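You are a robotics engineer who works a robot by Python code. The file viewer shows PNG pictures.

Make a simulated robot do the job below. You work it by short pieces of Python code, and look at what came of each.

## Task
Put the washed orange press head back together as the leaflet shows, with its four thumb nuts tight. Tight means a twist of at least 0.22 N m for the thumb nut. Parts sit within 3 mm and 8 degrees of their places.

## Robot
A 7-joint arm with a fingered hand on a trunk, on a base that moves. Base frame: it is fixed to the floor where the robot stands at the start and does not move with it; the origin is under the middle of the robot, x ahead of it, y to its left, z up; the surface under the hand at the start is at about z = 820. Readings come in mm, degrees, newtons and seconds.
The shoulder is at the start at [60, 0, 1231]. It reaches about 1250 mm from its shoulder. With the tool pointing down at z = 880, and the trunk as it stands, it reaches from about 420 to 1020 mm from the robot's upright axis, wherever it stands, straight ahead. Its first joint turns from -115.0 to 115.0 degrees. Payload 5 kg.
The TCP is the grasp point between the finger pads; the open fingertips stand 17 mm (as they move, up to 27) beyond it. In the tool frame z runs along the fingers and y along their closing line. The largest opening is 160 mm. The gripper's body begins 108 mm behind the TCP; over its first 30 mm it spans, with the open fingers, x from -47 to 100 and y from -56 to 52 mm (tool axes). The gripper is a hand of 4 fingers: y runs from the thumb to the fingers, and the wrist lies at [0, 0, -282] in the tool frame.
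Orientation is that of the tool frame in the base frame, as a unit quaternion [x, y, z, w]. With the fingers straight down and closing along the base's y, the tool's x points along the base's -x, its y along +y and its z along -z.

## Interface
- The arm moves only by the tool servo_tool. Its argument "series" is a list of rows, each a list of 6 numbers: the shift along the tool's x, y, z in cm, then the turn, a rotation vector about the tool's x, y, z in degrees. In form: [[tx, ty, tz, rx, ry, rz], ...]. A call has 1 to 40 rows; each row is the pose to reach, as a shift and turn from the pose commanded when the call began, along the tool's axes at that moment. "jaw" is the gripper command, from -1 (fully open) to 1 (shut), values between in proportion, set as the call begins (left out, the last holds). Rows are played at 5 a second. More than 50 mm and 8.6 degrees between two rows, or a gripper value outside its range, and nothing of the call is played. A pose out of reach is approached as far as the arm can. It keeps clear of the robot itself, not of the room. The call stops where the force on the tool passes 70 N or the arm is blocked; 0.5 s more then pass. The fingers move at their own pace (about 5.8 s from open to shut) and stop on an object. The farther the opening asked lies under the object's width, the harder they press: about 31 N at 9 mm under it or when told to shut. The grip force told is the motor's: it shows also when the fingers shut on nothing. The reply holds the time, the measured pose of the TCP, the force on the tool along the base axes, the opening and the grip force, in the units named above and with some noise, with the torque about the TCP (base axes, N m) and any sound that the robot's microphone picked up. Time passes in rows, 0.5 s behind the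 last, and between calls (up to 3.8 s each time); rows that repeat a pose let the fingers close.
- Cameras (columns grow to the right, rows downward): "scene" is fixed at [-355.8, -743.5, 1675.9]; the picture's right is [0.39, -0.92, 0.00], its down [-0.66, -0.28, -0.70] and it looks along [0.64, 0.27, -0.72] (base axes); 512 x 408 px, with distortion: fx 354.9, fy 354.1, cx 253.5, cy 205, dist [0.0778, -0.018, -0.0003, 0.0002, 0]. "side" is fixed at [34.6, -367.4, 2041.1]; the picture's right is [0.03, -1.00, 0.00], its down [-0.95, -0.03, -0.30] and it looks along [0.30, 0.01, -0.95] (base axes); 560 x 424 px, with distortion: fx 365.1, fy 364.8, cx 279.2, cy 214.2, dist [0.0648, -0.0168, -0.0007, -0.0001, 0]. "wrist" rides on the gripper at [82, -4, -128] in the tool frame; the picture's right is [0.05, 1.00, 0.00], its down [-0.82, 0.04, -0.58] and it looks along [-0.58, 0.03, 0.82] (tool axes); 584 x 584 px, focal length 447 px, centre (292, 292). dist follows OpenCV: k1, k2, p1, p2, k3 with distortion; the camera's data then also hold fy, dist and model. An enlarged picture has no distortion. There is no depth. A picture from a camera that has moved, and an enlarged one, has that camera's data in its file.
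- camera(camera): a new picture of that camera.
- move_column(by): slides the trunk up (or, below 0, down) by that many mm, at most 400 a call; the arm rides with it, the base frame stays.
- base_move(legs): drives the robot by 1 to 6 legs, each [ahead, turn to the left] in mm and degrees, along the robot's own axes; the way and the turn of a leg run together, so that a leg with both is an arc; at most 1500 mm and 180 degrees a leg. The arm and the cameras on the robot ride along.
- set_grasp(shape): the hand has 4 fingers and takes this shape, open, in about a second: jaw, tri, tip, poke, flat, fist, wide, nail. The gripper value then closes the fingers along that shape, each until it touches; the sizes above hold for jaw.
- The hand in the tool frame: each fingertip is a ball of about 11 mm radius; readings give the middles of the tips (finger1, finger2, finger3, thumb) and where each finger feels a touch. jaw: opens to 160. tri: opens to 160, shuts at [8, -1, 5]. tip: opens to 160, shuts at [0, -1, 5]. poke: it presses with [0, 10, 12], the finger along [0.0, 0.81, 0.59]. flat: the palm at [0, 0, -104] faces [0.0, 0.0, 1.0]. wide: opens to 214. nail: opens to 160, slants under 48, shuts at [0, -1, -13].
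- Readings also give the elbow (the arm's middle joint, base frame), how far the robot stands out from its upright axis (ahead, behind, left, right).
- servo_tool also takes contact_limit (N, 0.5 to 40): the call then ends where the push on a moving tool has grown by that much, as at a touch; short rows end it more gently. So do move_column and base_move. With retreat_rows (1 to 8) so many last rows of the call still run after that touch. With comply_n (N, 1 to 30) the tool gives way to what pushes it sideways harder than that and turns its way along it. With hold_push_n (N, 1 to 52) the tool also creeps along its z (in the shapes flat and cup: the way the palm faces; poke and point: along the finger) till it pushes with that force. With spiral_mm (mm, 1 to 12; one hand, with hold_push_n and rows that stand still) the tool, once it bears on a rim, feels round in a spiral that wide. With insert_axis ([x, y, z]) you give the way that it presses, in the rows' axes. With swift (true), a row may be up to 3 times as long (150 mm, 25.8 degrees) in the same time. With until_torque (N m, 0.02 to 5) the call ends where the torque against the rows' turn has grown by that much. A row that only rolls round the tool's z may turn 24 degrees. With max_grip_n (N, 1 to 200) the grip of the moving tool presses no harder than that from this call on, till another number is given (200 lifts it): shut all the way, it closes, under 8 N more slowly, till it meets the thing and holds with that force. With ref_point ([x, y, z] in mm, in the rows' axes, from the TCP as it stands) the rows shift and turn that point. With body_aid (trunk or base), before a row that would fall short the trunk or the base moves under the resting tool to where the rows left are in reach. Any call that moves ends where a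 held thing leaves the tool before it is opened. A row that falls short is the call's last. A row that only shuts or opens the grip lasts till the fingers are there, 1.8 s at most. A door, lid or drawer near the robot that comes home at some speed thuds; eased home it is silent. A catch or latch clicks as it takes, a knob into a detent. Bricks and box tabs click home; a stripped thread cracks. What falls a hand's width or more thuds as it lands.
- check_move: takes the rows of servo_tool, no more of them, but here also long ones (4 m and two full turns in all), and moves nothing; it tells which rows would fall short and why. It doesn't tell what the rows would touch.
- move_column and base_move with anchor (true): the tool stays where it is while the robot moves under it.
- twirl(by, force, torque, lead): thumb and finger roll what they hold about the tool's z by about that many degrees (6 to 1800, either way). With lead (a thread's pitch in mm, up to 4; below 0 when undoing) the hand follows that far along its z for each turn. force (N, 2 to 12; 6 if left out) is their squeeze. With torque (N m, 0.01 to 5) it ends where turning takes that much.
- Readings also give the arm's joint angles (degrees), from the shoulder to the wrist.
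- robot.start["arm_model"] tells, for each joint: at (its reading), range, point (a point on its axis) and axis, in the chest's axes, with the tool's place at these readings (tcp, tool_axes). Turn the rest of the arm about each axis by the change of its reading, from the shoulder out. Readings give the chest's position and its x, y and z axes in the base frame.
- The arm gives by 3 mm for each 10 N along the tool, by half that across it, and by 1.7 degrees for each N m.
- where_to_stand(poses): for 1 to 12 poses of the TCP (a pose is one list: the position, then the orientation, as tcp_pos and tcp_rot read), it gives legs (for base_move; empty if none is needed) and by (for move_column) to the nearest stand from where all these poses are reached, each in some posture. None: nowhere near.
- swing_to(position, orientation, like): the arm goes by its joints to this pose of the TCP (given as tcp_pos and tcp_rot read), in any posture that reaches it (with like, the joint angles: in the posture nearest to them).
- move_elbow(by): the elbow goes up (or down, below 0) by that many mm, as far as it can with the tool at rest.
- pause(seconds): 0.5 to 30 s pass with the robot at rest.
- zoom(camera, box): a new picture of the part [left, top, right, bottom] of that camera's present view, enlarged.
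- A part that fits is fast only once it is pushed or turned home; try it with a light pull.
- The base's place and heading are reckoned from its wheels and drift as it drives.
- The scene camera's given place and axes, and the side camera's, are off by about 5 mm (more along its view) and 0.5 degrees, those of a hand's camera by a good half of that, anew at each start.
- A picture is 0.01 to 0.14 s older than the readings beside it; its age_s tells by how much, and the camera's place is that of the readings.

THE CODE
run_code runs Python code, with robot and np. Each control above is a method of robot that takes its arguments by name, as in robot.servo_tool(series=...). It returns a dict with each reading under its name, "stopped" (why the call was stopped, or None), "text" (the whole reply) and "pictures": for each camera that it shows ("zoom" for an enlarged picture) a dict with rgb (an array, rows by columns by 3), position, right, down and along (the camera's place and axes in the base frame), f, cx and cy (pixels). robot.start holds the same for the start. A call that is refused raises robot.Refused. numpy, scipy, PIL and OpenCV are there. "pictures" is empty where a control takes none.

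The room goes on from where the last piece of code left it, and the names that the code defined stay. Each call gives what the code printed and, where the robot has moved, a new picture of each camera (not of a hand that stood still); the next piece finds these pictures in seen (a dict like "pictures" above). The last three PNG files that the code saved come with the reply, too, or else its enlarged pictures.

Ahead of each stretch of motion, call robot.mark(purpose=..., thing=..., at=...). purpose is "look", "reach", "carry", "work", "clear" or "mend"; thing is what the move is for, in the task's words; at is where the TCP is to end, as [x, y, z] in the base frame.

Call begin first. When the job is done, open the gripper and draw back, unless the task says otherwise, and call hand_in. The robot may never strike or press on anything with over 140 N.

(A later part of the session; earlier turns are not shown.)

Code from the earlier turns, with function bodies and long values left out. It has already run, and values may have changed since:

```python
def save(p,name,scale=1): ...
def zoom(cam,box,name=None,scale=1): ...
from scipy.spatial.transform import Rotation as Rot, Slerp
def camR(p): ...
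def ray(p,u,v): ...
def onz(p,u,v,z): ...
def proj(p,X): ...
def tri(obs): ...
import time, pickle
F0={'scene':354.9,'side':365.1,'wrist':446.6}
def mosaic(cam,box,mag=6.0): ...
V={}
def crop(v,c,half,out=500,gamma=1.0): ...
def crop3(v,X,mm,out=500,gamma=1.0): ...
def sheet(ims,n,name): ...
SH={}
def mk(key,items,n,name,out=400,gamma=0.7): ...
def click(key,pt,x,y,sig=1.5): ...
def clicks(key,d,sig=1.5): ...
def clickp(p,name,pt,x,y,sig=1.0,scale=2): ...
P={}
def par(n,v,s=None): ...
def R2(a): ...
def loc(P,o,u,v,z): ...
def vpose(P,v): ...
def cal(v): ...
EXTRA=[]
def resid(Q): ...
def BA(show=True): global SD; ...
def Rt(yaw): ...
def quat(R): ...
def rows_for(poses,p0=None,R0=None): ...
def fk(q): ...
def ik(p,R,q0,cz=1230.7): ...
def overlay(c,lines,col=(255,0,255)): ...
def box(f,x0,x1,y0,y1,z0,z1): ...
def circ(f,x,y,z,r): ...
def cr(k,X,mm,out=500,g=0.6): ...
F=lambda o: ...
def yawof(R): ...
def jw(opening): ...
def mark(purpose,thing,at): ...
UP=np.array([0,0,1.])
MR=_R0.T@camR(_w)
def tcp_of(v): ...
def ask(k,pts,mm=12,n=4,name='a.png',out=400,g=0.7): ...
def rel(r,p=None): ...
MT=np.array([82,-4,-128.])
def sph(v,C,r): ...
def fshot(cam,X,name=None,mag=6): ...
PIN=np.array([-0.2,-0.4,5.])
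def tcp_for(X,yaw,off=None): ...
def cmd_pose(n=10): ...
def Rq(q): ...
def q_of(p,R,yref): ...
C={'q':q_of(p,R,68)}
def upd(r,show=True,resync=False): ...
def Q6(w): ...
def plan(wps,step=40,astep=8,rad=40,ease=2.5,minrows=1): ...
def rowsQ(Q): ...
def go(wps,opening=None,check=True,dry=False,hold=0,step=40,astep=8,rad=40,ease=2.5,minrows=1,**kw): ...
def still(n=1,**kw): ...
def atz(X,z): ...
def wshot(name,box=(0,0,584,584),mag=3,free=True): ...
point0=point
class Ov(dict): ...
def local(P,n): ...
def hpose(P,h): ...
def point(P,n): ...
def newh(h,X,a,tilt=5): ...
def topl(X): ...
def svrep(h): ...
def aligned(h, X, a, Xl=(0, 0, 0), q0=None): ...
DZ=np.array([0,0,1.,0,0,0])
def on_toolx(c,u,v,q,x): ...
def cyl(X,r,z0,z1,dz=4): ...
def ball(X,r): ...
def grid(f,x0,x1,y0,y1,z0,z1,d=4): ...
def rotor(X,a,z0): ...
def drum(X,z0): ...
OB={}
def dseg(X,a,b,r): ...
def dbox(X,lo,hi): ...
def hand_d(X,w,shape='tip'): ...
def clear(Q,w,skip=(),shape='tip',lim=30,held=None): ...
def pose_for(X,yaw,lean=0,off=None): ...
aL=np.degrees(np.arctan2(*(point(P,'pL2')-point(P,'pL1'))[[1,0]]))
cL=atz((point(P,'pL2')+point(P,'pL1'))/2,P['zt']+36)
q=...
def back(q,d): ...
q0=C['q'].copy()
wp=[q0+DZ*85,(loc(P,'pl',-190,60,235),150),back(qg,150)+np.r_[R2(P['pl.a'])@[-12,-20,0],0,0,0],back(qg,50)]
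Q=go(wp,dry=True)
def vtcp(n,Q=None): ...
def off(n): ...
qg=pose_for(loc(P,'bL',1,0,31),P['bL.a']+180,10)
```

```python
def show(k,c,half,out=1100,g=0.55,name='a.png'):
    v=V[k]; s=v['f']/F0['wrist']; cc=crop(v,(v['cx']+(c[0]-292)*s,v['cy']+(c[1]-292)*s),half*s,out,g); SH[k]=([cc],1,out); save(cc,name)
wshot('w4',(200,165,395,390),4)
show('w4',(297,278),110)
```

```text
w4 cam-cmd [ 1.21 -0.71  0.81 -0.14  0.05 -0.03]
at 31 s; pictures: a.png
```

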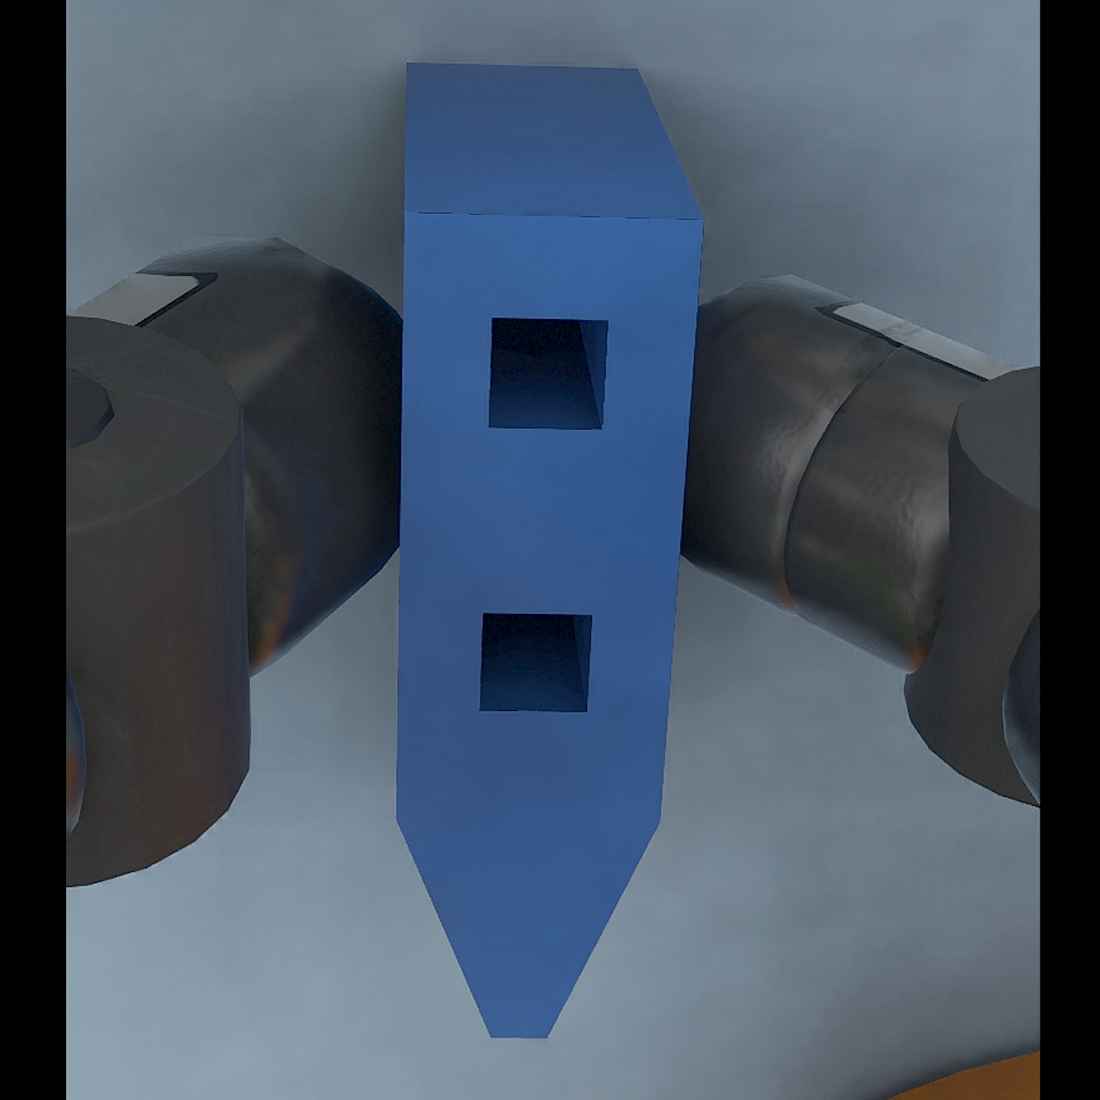

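```python
newh('h4',loc(P,'bL',0,0,0),P['bL.a'])
clicks('w4',{'h4:bL.'+k:[v] for k,v in dict(tl=(704,219),tr=(405,211),bl=(638,69),br=(407,63),h1=(548,374.5),h2=(535.5,663),tip=(519,1038)).items()})
BA(False)
def inhand(h,w):
    q=vtcp(w); t,R=hpose(P,h); return Rq(q).T@(t-q[:3]),Rq(q).T@R
def place(ih,X,a,yref):
    R=R2(a)@ih[1].T; return q_of(np.asarray(X)-R@ih[0],R,yref)
def hrep(h):
    t,R=hpose(P,h); print(h,'at',t,'plate',topl(t),'a %.2f±%.2f'%(P[h+'.a'],SD[h+'.a']),'tilt',np.array([P[h+'.rx'],P[h+'.ry']]),'±',np.array([SD[h+'.rx'],SD[h+'.ry']]))
hrep('h4'); ih=inhand('h4','w4'); print(ih)
aL=np.degrees(np.arctan2(*(point(P,'pL2')-point(P,'pL1'))[[1,0]])); cL=atz((point(P,'pL2')+point(P,'pL1'))/2,P['zt']+36)
qf=place(ih,cL,aL,83); print(qf)
q0=C['q'].copy()
wp=[back(q0,150)+np.r_[R2(P['pl.a'])@[-8,-12,0],0,0,0],np.r_[loc(P,'pl',-235,150,225),140,0,8],qf+DZ*125,qf+DZ*37]
Q=go(wp,dry=True)
heldbox=lambda ih,lo,hi:(lambda Y:dbox((Y-ih[0])@ih[1],lo,hi))
clear(Q,18,['bL'],lim=30,held=heldbox(ih,[-20,-9,0],[40,9,44]))
```

```text
rms 0.5028377535821325
  out ('sc2', 'h2:sv.bR') [-2.54  0.24]
h4 at [ 772.13 -212.68  819.93] plate [-259.74  345.59    1.27] a 37.12±0.19 tilt [-1.84 -1.2 ] ± [0.18 0.18]
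(array([-4.18, -1.68, 35.34]), array([[-0.99,  0.01,  0.17],
       [ 0.01,  1.  ,  0.04],
       [-0.17,  0.04, -0.98]]))
[ 388.08 -171.61  890.24   82.23    9.43   -3.51]
24 every row is in reach
fingertips at the last pose, as now bent (base frame): [[498.0, -157.0, 938.0], [404.0, -173.0, 921.0], [495.0, -217.0, 932.0], [369.0, -168.0, 923.0]]
clearance: [(('postBL', 'idle'), (8.0, 23.0)), (('postFL', 'thumb'), (15.3, 22.5)), (('leaflet', 'cam'), (16.6, 0.0)), (('oL', 'idle'), (23.6, 0.0)), (('leaflet', 'palm'), (25.2, 0.0)), (('sFL', 'held'), (28.5, 21.5))]
at 31 s; pictures: scene, wrist, side
```

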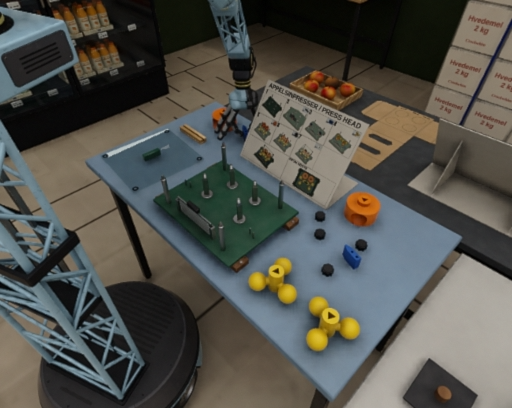

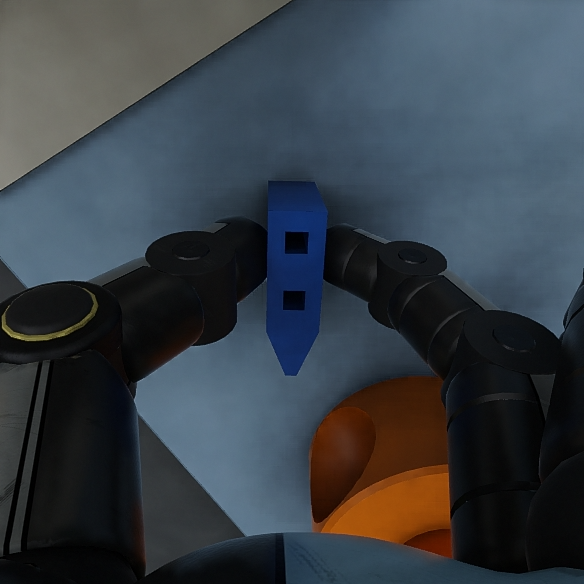

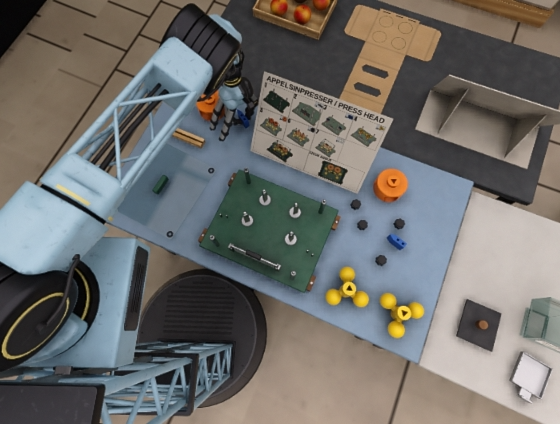

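```python
mark('carry','left blue peel ejector',qf[:3])
go(wp,step=35)
wshot('w5')
X=cL+UP*40; fshot('scene',X,'sc5'); fshot('side',X,'sd5')
show('w5',(297,278),110,name='a.png')
cw=crop(V['w5'],(876,876),876,1168,0.6); SH['w5full']=([cw],1,1168); save(cw,'b.png')
cs=[cr('sc5',X,55,700),cr('sd5',X,55,700)]; SH['f5']=(cs,2,700); sheet(cs,2,'c.png')
```

```text
rows 25
time: 36.9 | tcp_pos: [387.4, -170.7, 926.6] | ft_force: [0.2, -1.0, -0.7] | wrist_torque: [-0.02, 0.02, 0.02] | gripper_width: 12.4 | grasp_force: 12.0 | fingertips: [[30.2, 101.8, 2.2], [0.6, 16.7, 6.4], [-29.5, 95.4, 5.3], [0.5, -18.5, 4.8]] | touch: [-, [0.2, 7.5, 6.2], -, [-0.1, -9.0, 4.6]] | joint angles: [41.7, 72.2, 5.7, 127.0, -14.9, -16.2, -17.7] | chest position: [-0.3, 0.5, 1540.6] 
   cmd [ 388.08 -171.61  927.24   82.23    9.43   -3.51] read-cmd [-0.68  0.91 -0.64 -0.04  0.18  0.17] cam-cmd [-2.07 -0.63  0.35 -0.03  0.15  0.23]
w5 cam-cmd [-2.07 -0.63  0.35 -0.03  0.15  0.23]
at 37 s; pictures: scene, wrist, side, a.png, b.png, c.png
```

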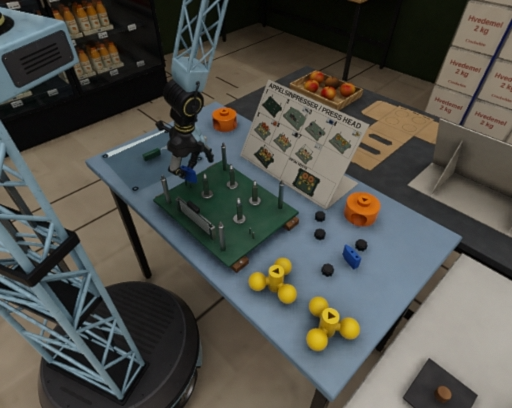

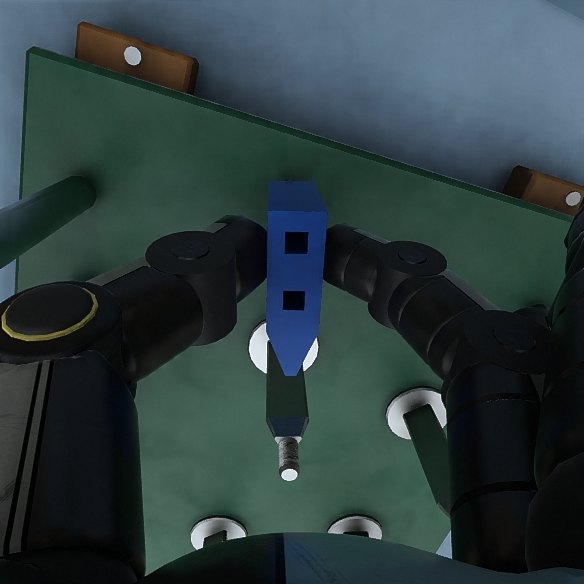

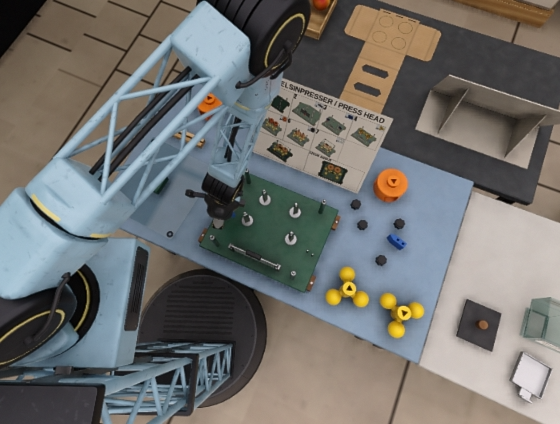

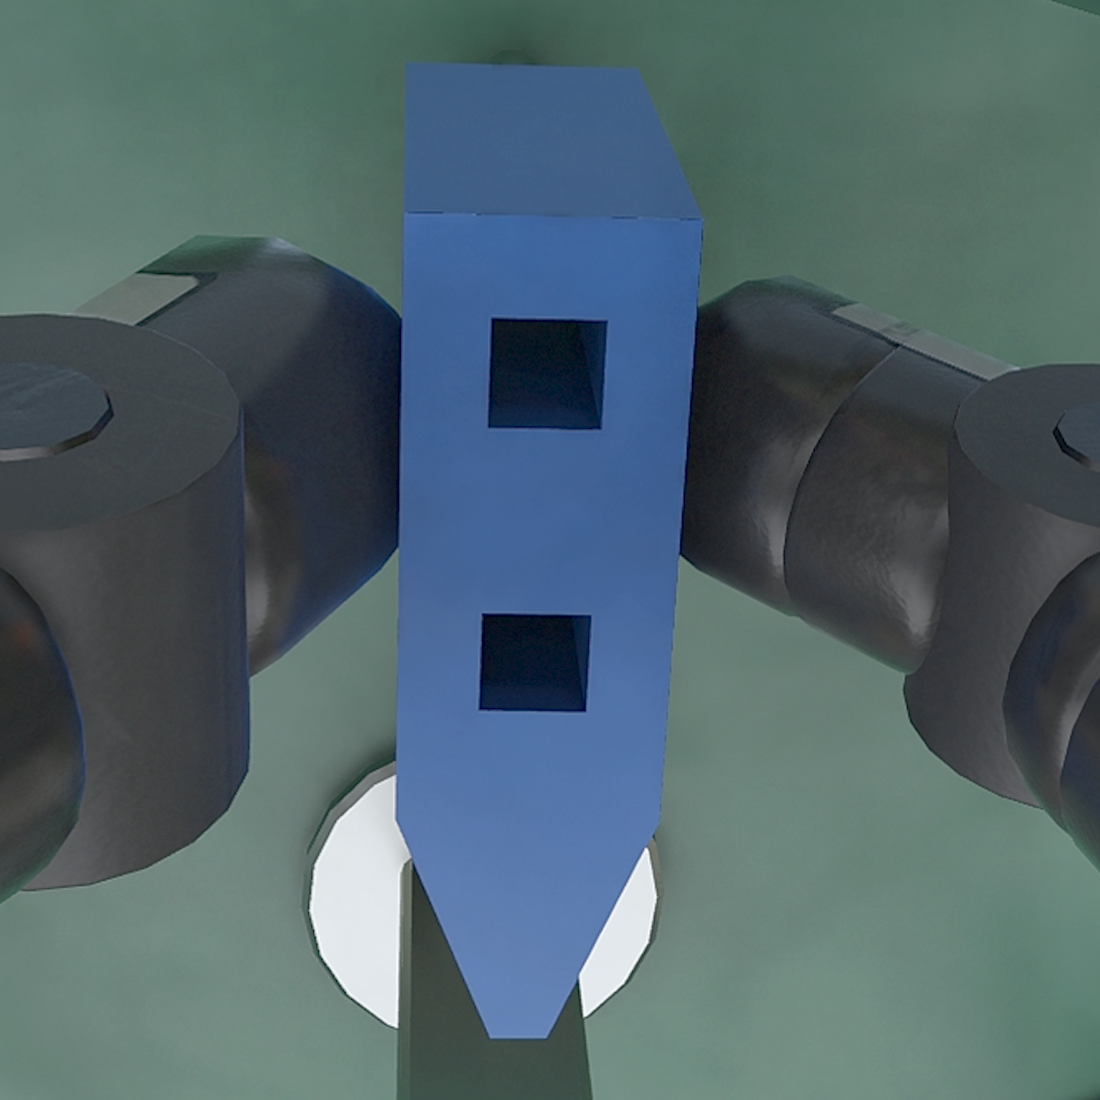

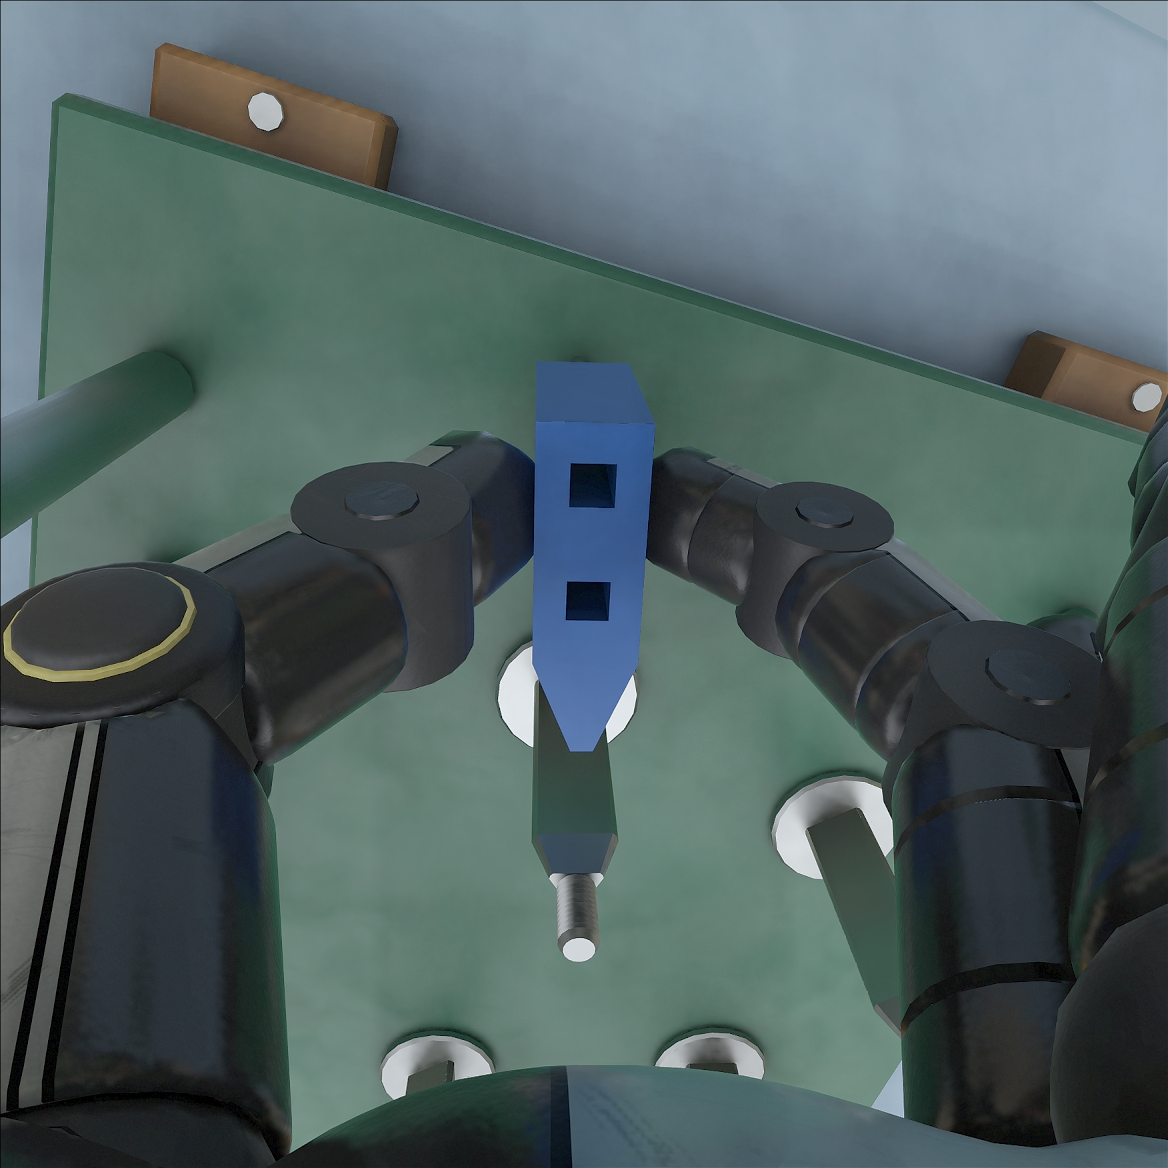

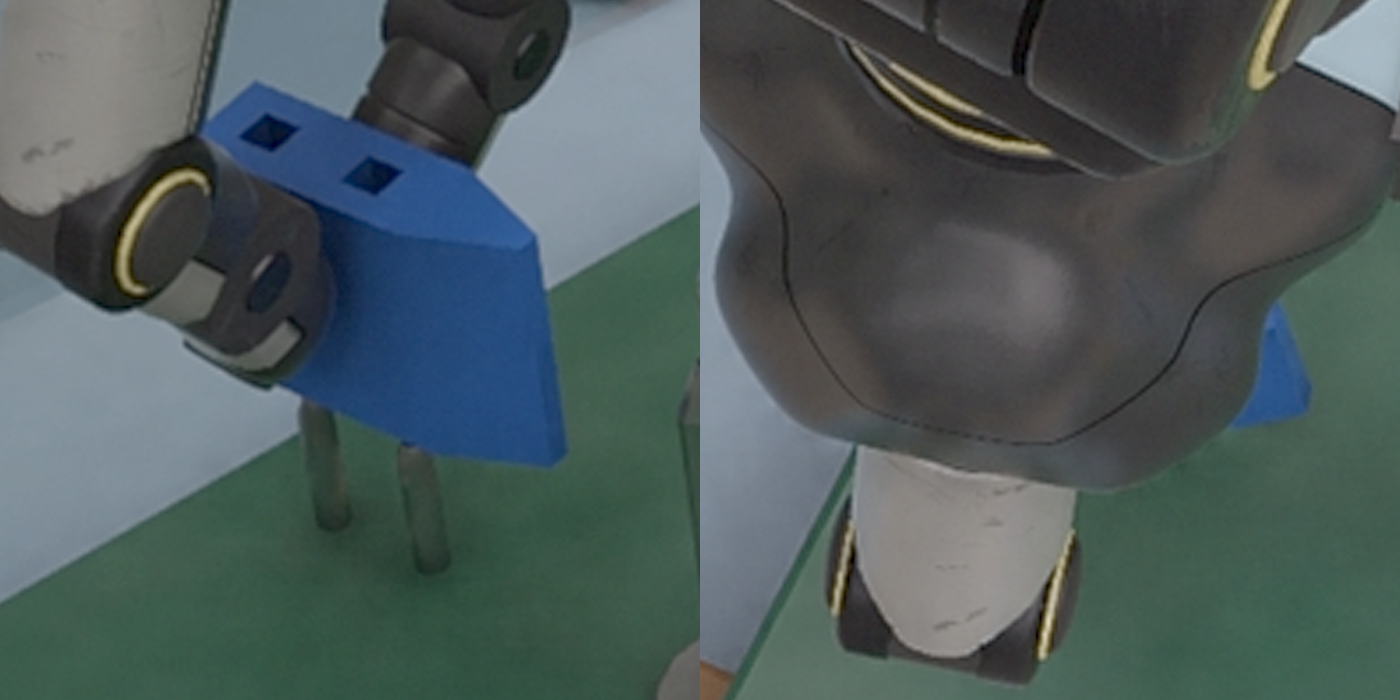

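```python
for n,(u,v) in {'kFL':(-195,-110),'kBL':(-195,115),'kFR':(195,-110),'kBR':(195,115)}.items():
    for k,x in zip('xyz',loc(P,'pl',u,v,26)): par(f'{n}.{k}',x)
newh('h5',cL+UP*37,aL)
clicks('w5',{'h5:bL.'+k:[v] for k,v in dict(tl=(703,219),tr=(405,211),bl=(638,70),br=(406,63),h1=(547,375),h2=(535,663),tip=(518,1038)).items()})
clicks('f5',{'h5:bL.h1':[(270,133)],'h5:bL.h2':[(373,175)],'h5:bL.tl':[(254,81)],'h5:bL.tip':[(528,243)]},2)
ask('m5',[('sd0',k) for k in('kFL','kBL','kFR','kBR')]+[('sc0','kFR'),('sc0','kBR'),('w5','kFL'),('w5','kBL'),('w1','kBL'),('w5','sFL.top'),('w5','sBL.col'),('w5','sFL.col')],mm=22,out=400)
```

```text
at 37 s; pictures: a.png
```

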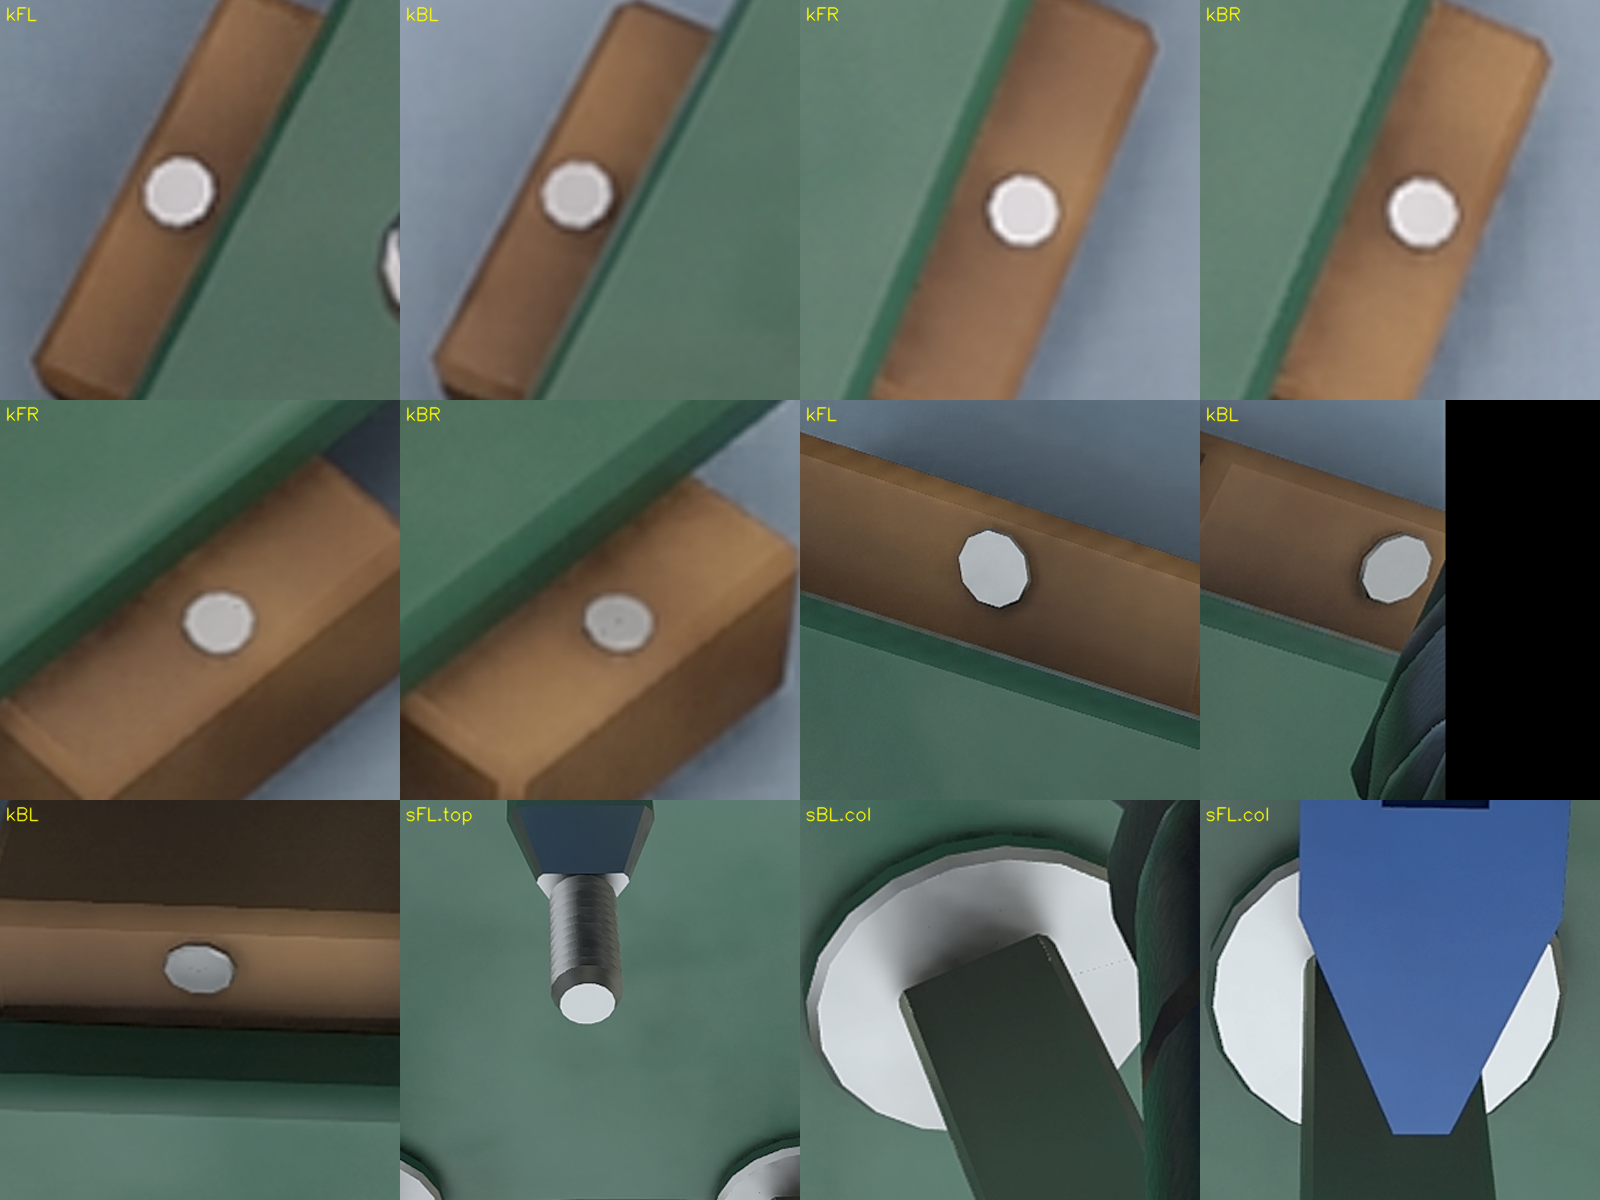

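```python
clicks('m5',{'kFL':[(180,191),(993,568)],'kBL':[(578,195),(1397,568),(199,968)],'kFR':[(1024,211),(219,622)],'kBR':[(1423,213),(619,622)],'sFL.top':[(587,1003)]})
clicks('m5',{'sBL.c1':[(901,997)],'sBL.c0':[(1045,936)]},3)
EXTRA.append(lambda Q:[(Q['kFL.z']-Q['kFR.z'])/.1,(Q['kBL.z']-Q['kFR.z'])/.1,(Q['kBR.z']-Q['kFR.z'])/.1])
t=time.time();BA(False);print(time.time()-t)
def pins(s):
    a,b=point(P,f'p{s}1'),point(P,f'p{s}2'); return atz((a+b)/2,P['zt']+36),np.degrees(np.arctan2(*(b-a)[[1,0]]))
cL,aL=pins('L'); hrep('h5'); print(cL,aL,off('w5')); qf=aligned('h5',cL,aL); print(qf,qf-C['q'])
print([round(P[f'wrist.{k}'],2) for k in('t0','t1','t2','r0','r1','r2')],P['zt'])
```

```text
rms 0.48801591411144357
  out ('sc2', 'h2:sv.bR') [-2.59  0.24]
7.32378077507019
h5 at [ 386.97 -170.68  891.32] plate [-154.7   -27.13   72.55] a -97.32±0.15 tilt [0.11 0.21] ± [0.15 0.15]
[ 387.83 -169.47  854.77] -97.25576167531075 [-1.1  -0.95 -0.08 -0.04  0.13  0.18]
[ 388.8  -170.32  890.7    82.31    9.32   -3.71] [  0.72   1.29 -36.54   0.08  -0.11  -0.2 ]
[np.float64(-0.56), np.float64(1.42), np.float64(1.83), np.float64(0.1), np.float64(-0.21), np.float64(-0.03)] 818.7704330445235
at 37 s; pictures: none, as the robot has not moved
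```

```python
mark('carry','left blue peel ejector',qf[:3])
go([qf+DZ*33,qf-DZ*3],step=4,astep=3,rad=1,ease=0,contact_limit=5)
a=fshot('scene',cL+UP*20)
L=box(lambda u,v,z:cL+R2(aL)@[u,v,z],-20,20,-9,9,0,44)
save(overlay(cr(a,cL+UP*20,60,900),L),'a.png')
```

```text
rows 10
time: 39.6 | tcp_pos: [388.1, -169.6, 890.7] | ft_force: [-0.3, 0.3, 1.5] | wrist_torque: [0.0, 0.02, 0.0] | gripper_width: 12.5 | grasp_force: 12.3 | fingertips: [[30.2, 101.8, 2.2], [0.6, 16.7, 6.4], [-29.5, 95.4, 5.3], [0.5, -18.5, 4.8]] | touch: [-, [0.1, 8.5, 5.9], -, [-0.5, -10.1, 3.8]] | joint angles: [40.6, 76.7, 5.0, 123.6, -14.7, -17.8, -17.7] | chest position: [-0.4, 0.6, 1540.5] | stopped in row 10: the force on the tool changed by as much as was asked; the commanded pose now lies on the row's line, as far along as the tool got 
   cmd [ 388.27 -170.88  890.36   82.31    9.31   -3.75] read-cmd [-0.17  1.28  0.34 -0.04 -0.27  0.21] cam-cmd [ 0.77 -0.61  0.11 -0.   -0.29  0.26]
at 40 s; pictures: scene, wrist, side, a.png
```

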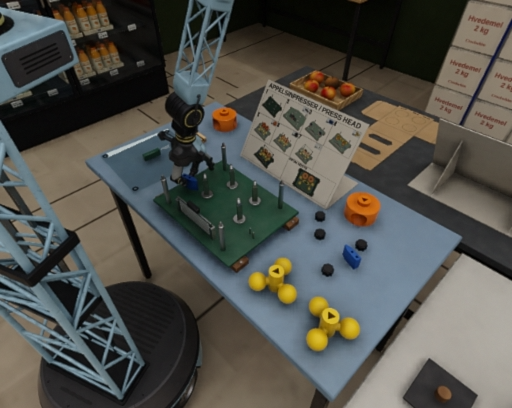

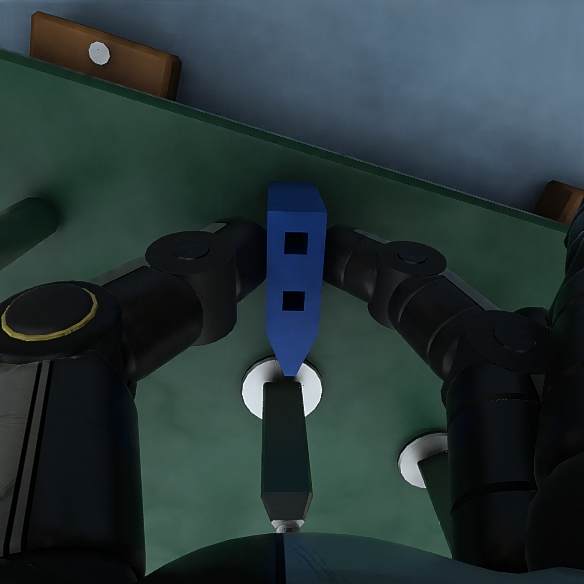

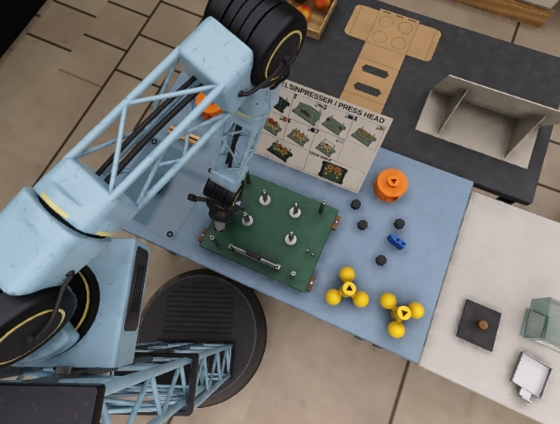

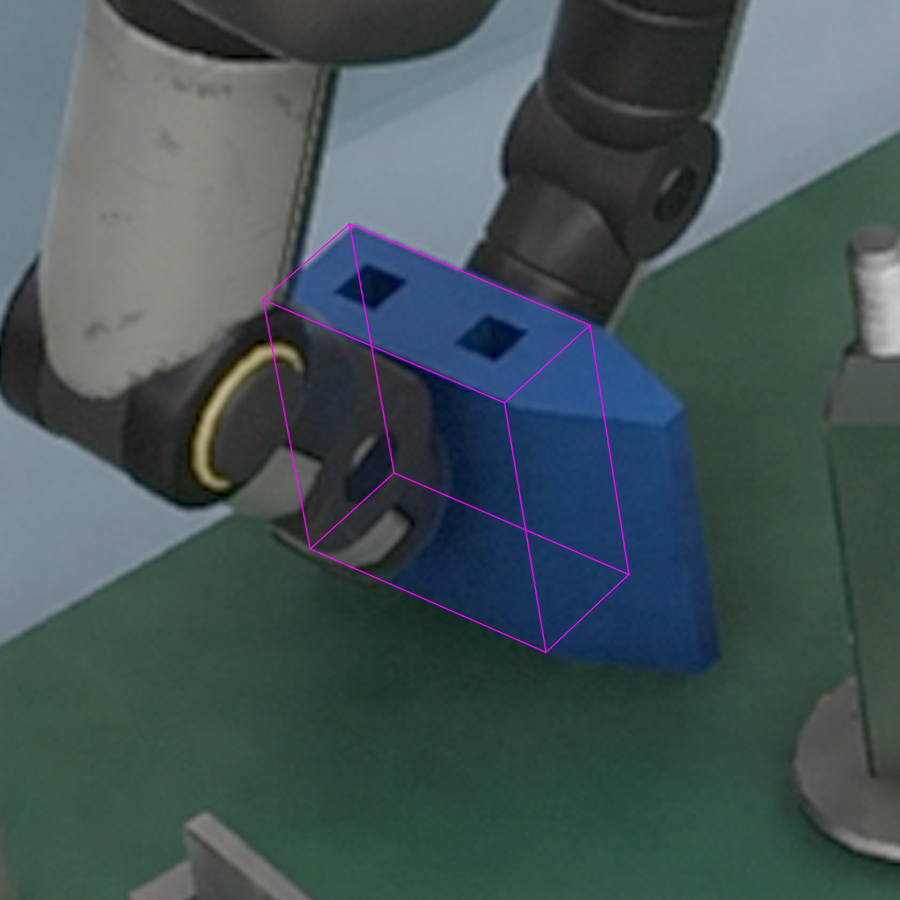

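```python
C['q']=np.r_[qf[:2],C['q'][2],qf[3:]]
def go(wps,opening=None,check=True,dry=False,hold=0,step=40,astep=8,rad=40,ease=2.5,minrows=1,**kw):
    Q=plan(wps,step,astep,rad,ease,minrows); Q=np.vstack([Q]+[Q[-1:]]*hold); assert len(Q)<=40,len(Q)
    rows=rowsQ(Q); q0=C['q'].copy()
    if check:
        c=robot.check_move(series=rows)
        if dry: print(len(rows),c['text'].split('\n')[0]); return Q
        if 'every row is in reach' not in c['text']: raise RuntimeError(c['text'])
    if opening is not None: kw['jaw']=jw(opening)
    r=robot.servo_tool(series=rows,**kw); C['q']=Q[-1].copy(); print('rows',len(rows))
    upd(r,resync=any(k in kw for k in('comply_n','hold_push_n','until_torque','body_aid')))
    if r.get('stopped') and "on the row's line" in r['text']:
        A=np.vstack([q0,Q]); A=np.array([np.interp(np.arange(0,len(A)-.999,.01),np.arange(len(A)),A[:,j]) for j in range(6)]).T
        C['q']=A[np.linalg.norm(A-C['q'],axis=1).argmin()]; print('   on line',C['q'])
    return r
OB['bL']=grid(lambda u,v,z:cL+R2(aL)@[u,v,z],-20,40,-9,9,0,44)
qg=pose_for(loc(P,'bR',2,0,31),P['bR.a']); cR,aR=pins('R')
q=pose_for(cR+R2(aR)@[2,0,31],aR); clear([q,q+DZ*100],30)
q0=C['q'].copy()
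wp=[q0+DZ*140,np.r_[loc(P,'pl',200,50,212),qg[3:]],qg+DZ*130,qg+DZ*45]
Q=go(wp,dry=True,rad=[30,60,40]); clear(Q,40,['bL']); clear([qg+DZ*45,qg],32,['bR'])
```

```text
clearance: [(('postBR', 'idle'), (10.4, 0.25)), (('postFR', 'thumb'), (12.7, 0.0))]
22 every row is in reach
clearance: [(('postBL', 'idle'), (9.1, 1.5)), (('postFL', 'thumb'), (10.9, 0.5)), (('bR', 'finger'), (26.0, 21.0)), (('bR', 'thumb'), (26.8, 21.0))]
clearance: [(('n3', 'idle'), (5.4, 1.0)), (('n4', 'thumb'), (19.7, 1.0)), (('n3', 'finger'), (20.9, 1.0))]
at 40 s; pictures: scene, wrist, side
```

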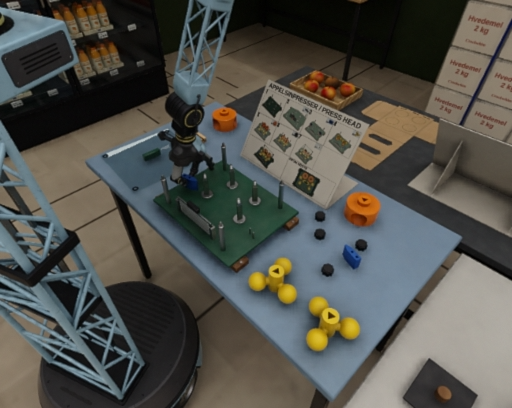

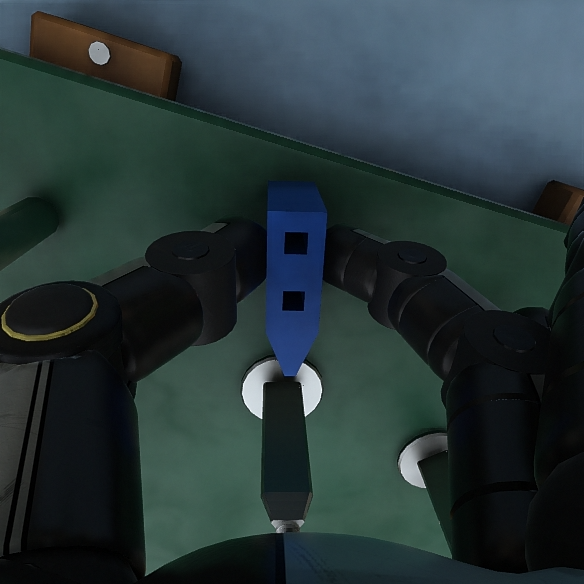

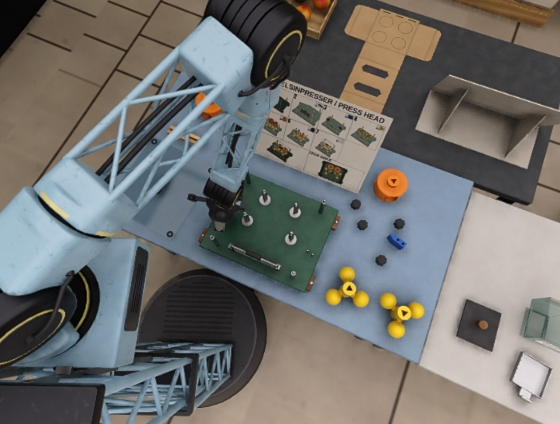

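```python
mark('clear','left blue peel ejector',(q0+DZ*140)[:3])
still(1,jaw=jw(28))
mark('reach','right blue peel ejector',qg[:3])
go(wp,opening=36,rad=[30,60,40])
wshot('w6')
ask('w6',['bR.h1','bR.h2','bR.tl','bR.tr','bR.tip','n3','n4','n2'],mm=18)
```

```text
time: 41.3 | tcp_pos: [388.2, -169.7, 890.2] | ft_force: [0.8, 0.0, 0.3] | mean force: [-0.31, -0.27, 0.91] | wrist_torque: [-0.03, -0.01, -0.01] | gripper_width: 27.1 | grasp_force: 0.1 | fingertips: [[28.7, 122.2, -12.2], [0.0, 25.7, 7.5], [-29.7, 122.0, -11.8], [0.3, -27.3, 3.9]] | joint angles: [40.6, 76.7, 5.0, 123.6, -14.7, -17.8, -17.7] | chest position: [-0.2, 0.5, 1540.6] 
   cmd [ 388.8  -170.32  890.36   82.31    9.32   -3.71] read-cmd [-0.6   0.62 -0.16 -0.12 -0.22  0.08] cam-cmd [ 0.29 -1.18 -0.38 -0.02 -0.3   0.2 ]
rows 22
time: 46.2 | tcp_pos: [320.4, -754.9, 899.3] | ft_force: [-1.1, -0.1, -0.6] | wrist_torque: [0.0, 0.02, 0.01] | gripper_width: 34.5 | grasp_force: 0.1 | fingertips: [[30.0, 124.8, -14.9], [0.1, 28.9, 6.7], [-30.1, 124.7, -14.7], [0.8, -30.4, 4.4]] | joint angles: [75.0, 86.0, 7.7, 59.5, -13.1, 35.4, -25.0] | chest position: [-0.2, 0.2, 1540.6] 
   cmd [ 322.44 -753.99  899.77   51.25    0.      0.  ] read-cmd [-2.04 -0.91 -0.47 -0.06  0.15 -0.05] cam-cmd [-3.46 -1.89 -0.98  0.    0.21  0.05]
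w6 cam-cmd [-3.46 -1.89 -0.98  0.    0.21  0.05]
at 46 s; pictures: scene, wrist, side, a.png
```

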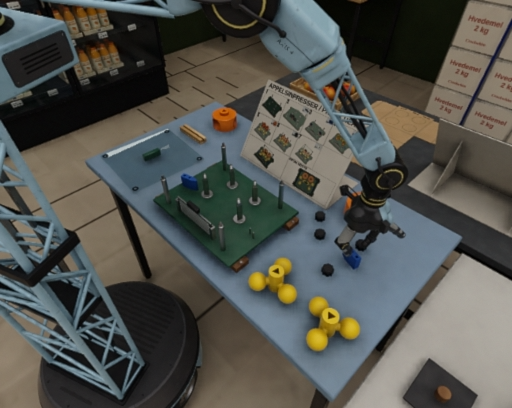

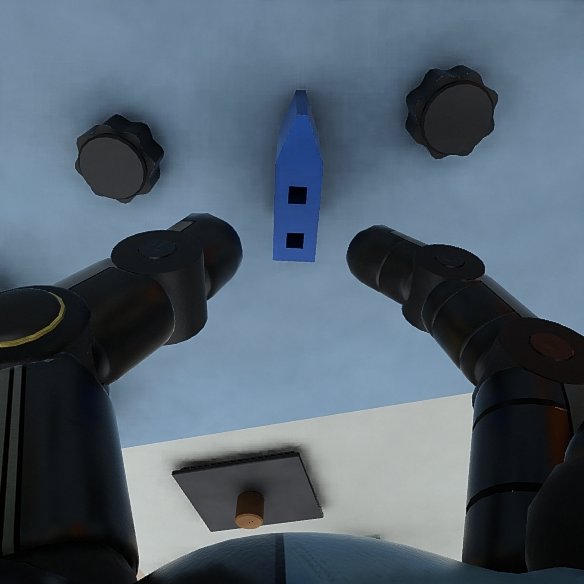

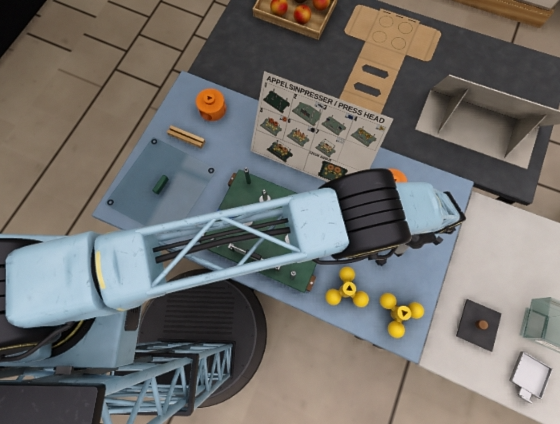

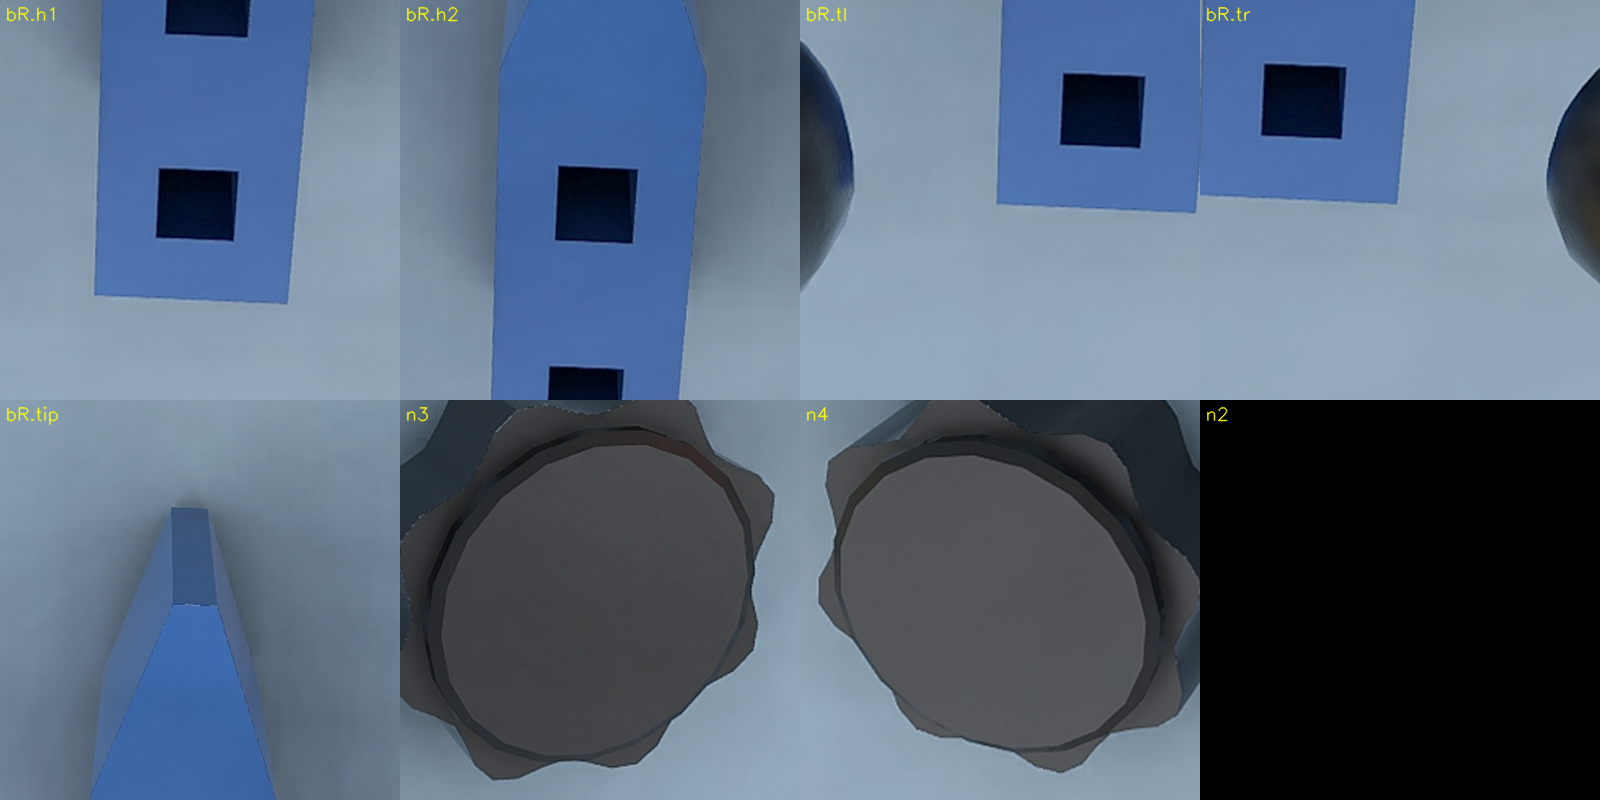

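```python
_local=local
def local(P,n):
    if n.endswith('.btip'): return np.array([P['bt'],0,0.])
    if n.endswith(('.shl','.shr')): return np.array([P['bs'],P['bw']*(1 if n[-1]=='l' else -1),P['bh']])
    return _local(P,n)
def point(P,n):
    if ':' in n:
        h,m=n.split(':'); t,R=hpose(P,h); return t+R@local(P,m)
    if n.endswith(('.btip','.shl','.shr')): return loc(P,n[:2],*local(P,n))
    return point0(P,n)
par('bs',22)
clicks('w6',{'bR.h1':[(196.5,205)],'bR.h2':[(596,205)],'bR.tl':[(997,204)],'bR.tr':[(1397,204)],'bR.tip':[(195,605)],'bR.btip':[(190,508)]})
clicks('w6',{'n3':[(594,606)],'n4':[(994,606)],'bR.shl':[(499,70)],'bR.shr':[(706,76)]},3)
BA(False); print(off('w6'))
qg=pose_for(loc(P,'bR',2,0,33),P['bR.a']); qg-=off('w6')
mark('reach','right blue peel ejector',qg[:3])
go([qg],opening=28,step=14)
still(1,jaw=1,max_grip_n=12)
wshot('w7',(200,120,395,360),4)
show('w7',(297,240),120)
```

```text
rms 0.48262331871883607
  out ('sc2', 'h2:sv.bR') [-2.6   0.24]
[-3.28 -1.8  -1.   -0.01  0.22  0.04]
rows 5
time: 47.5 | tcp_pos: [324.2, -751.2, 857.4] | ft_force: [0.4, -0.2, 0.4] | wrist_torque: [0.0, -0.03, -0.01] | gripper_width: 28.3 | grasp_force: 0.0 | fingertips: [[30.0, 124.8, -14.9], [0.1, 24.3, 6.1], [-30.1, 124.7, -14.7], [-0.7, -27.1, 4.3]] | joint angles: [74.4, 90.8, 7.5, 54.6, -12.9, 35.4, -25.2] | chest position: [-0.3, 0.2, 1540.6] 
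   cmd [ 325.39 -752.18  857.75   51.33   -0.22   -0.04] read-cmd [-1.19  0.98 -0.35 -0.15  0.37 -0.02] cam-cmd [-2.5  -0.81 -1.5  -0.03  0.4   0.11]
time: 49.0 | tcp_pos: [324.3, -751.0, 857.5] | ft_force: [-0.7, 0.4, 0.9] | mean force: [-0.11, 0.21, -0.04] | wrist_torque: [-0.02, 0.03, 0.0] | gripper_width: 16.0 | grasp_force: 12.1 | fingertips: [[29.6, 111.1, -4.3], [-0.7, 17.9, 5.7], [-30.2, 111.5, -4.5], [0.1, -18.5, 2.8]] | touch: [-, [0.4, 10.0, 5.8], -, [0.7, -7.7, 4.5]] | joint angles: [74.4, 90.7, 7.5, 54.8, -12.9, 35.2, -25.1] | chest position: [-0.2, 0.2, 1540.6] 
   cmd [ 325.39 -752.18  857.75   51.33   -0.22   -0.04] read-cmd [-1.09  1.18 -0.25 -0.15  0.37 -0.02] cam-cmd [-2.46 -0.64 -1.35 -0.01  0.35  0.1 ]
w7 cam-cmd [-2.46 -0.64 -1.35 -0.01  0.35  0.1 ]
at 49 s; pictures: scene, wrist, side, a.png
```

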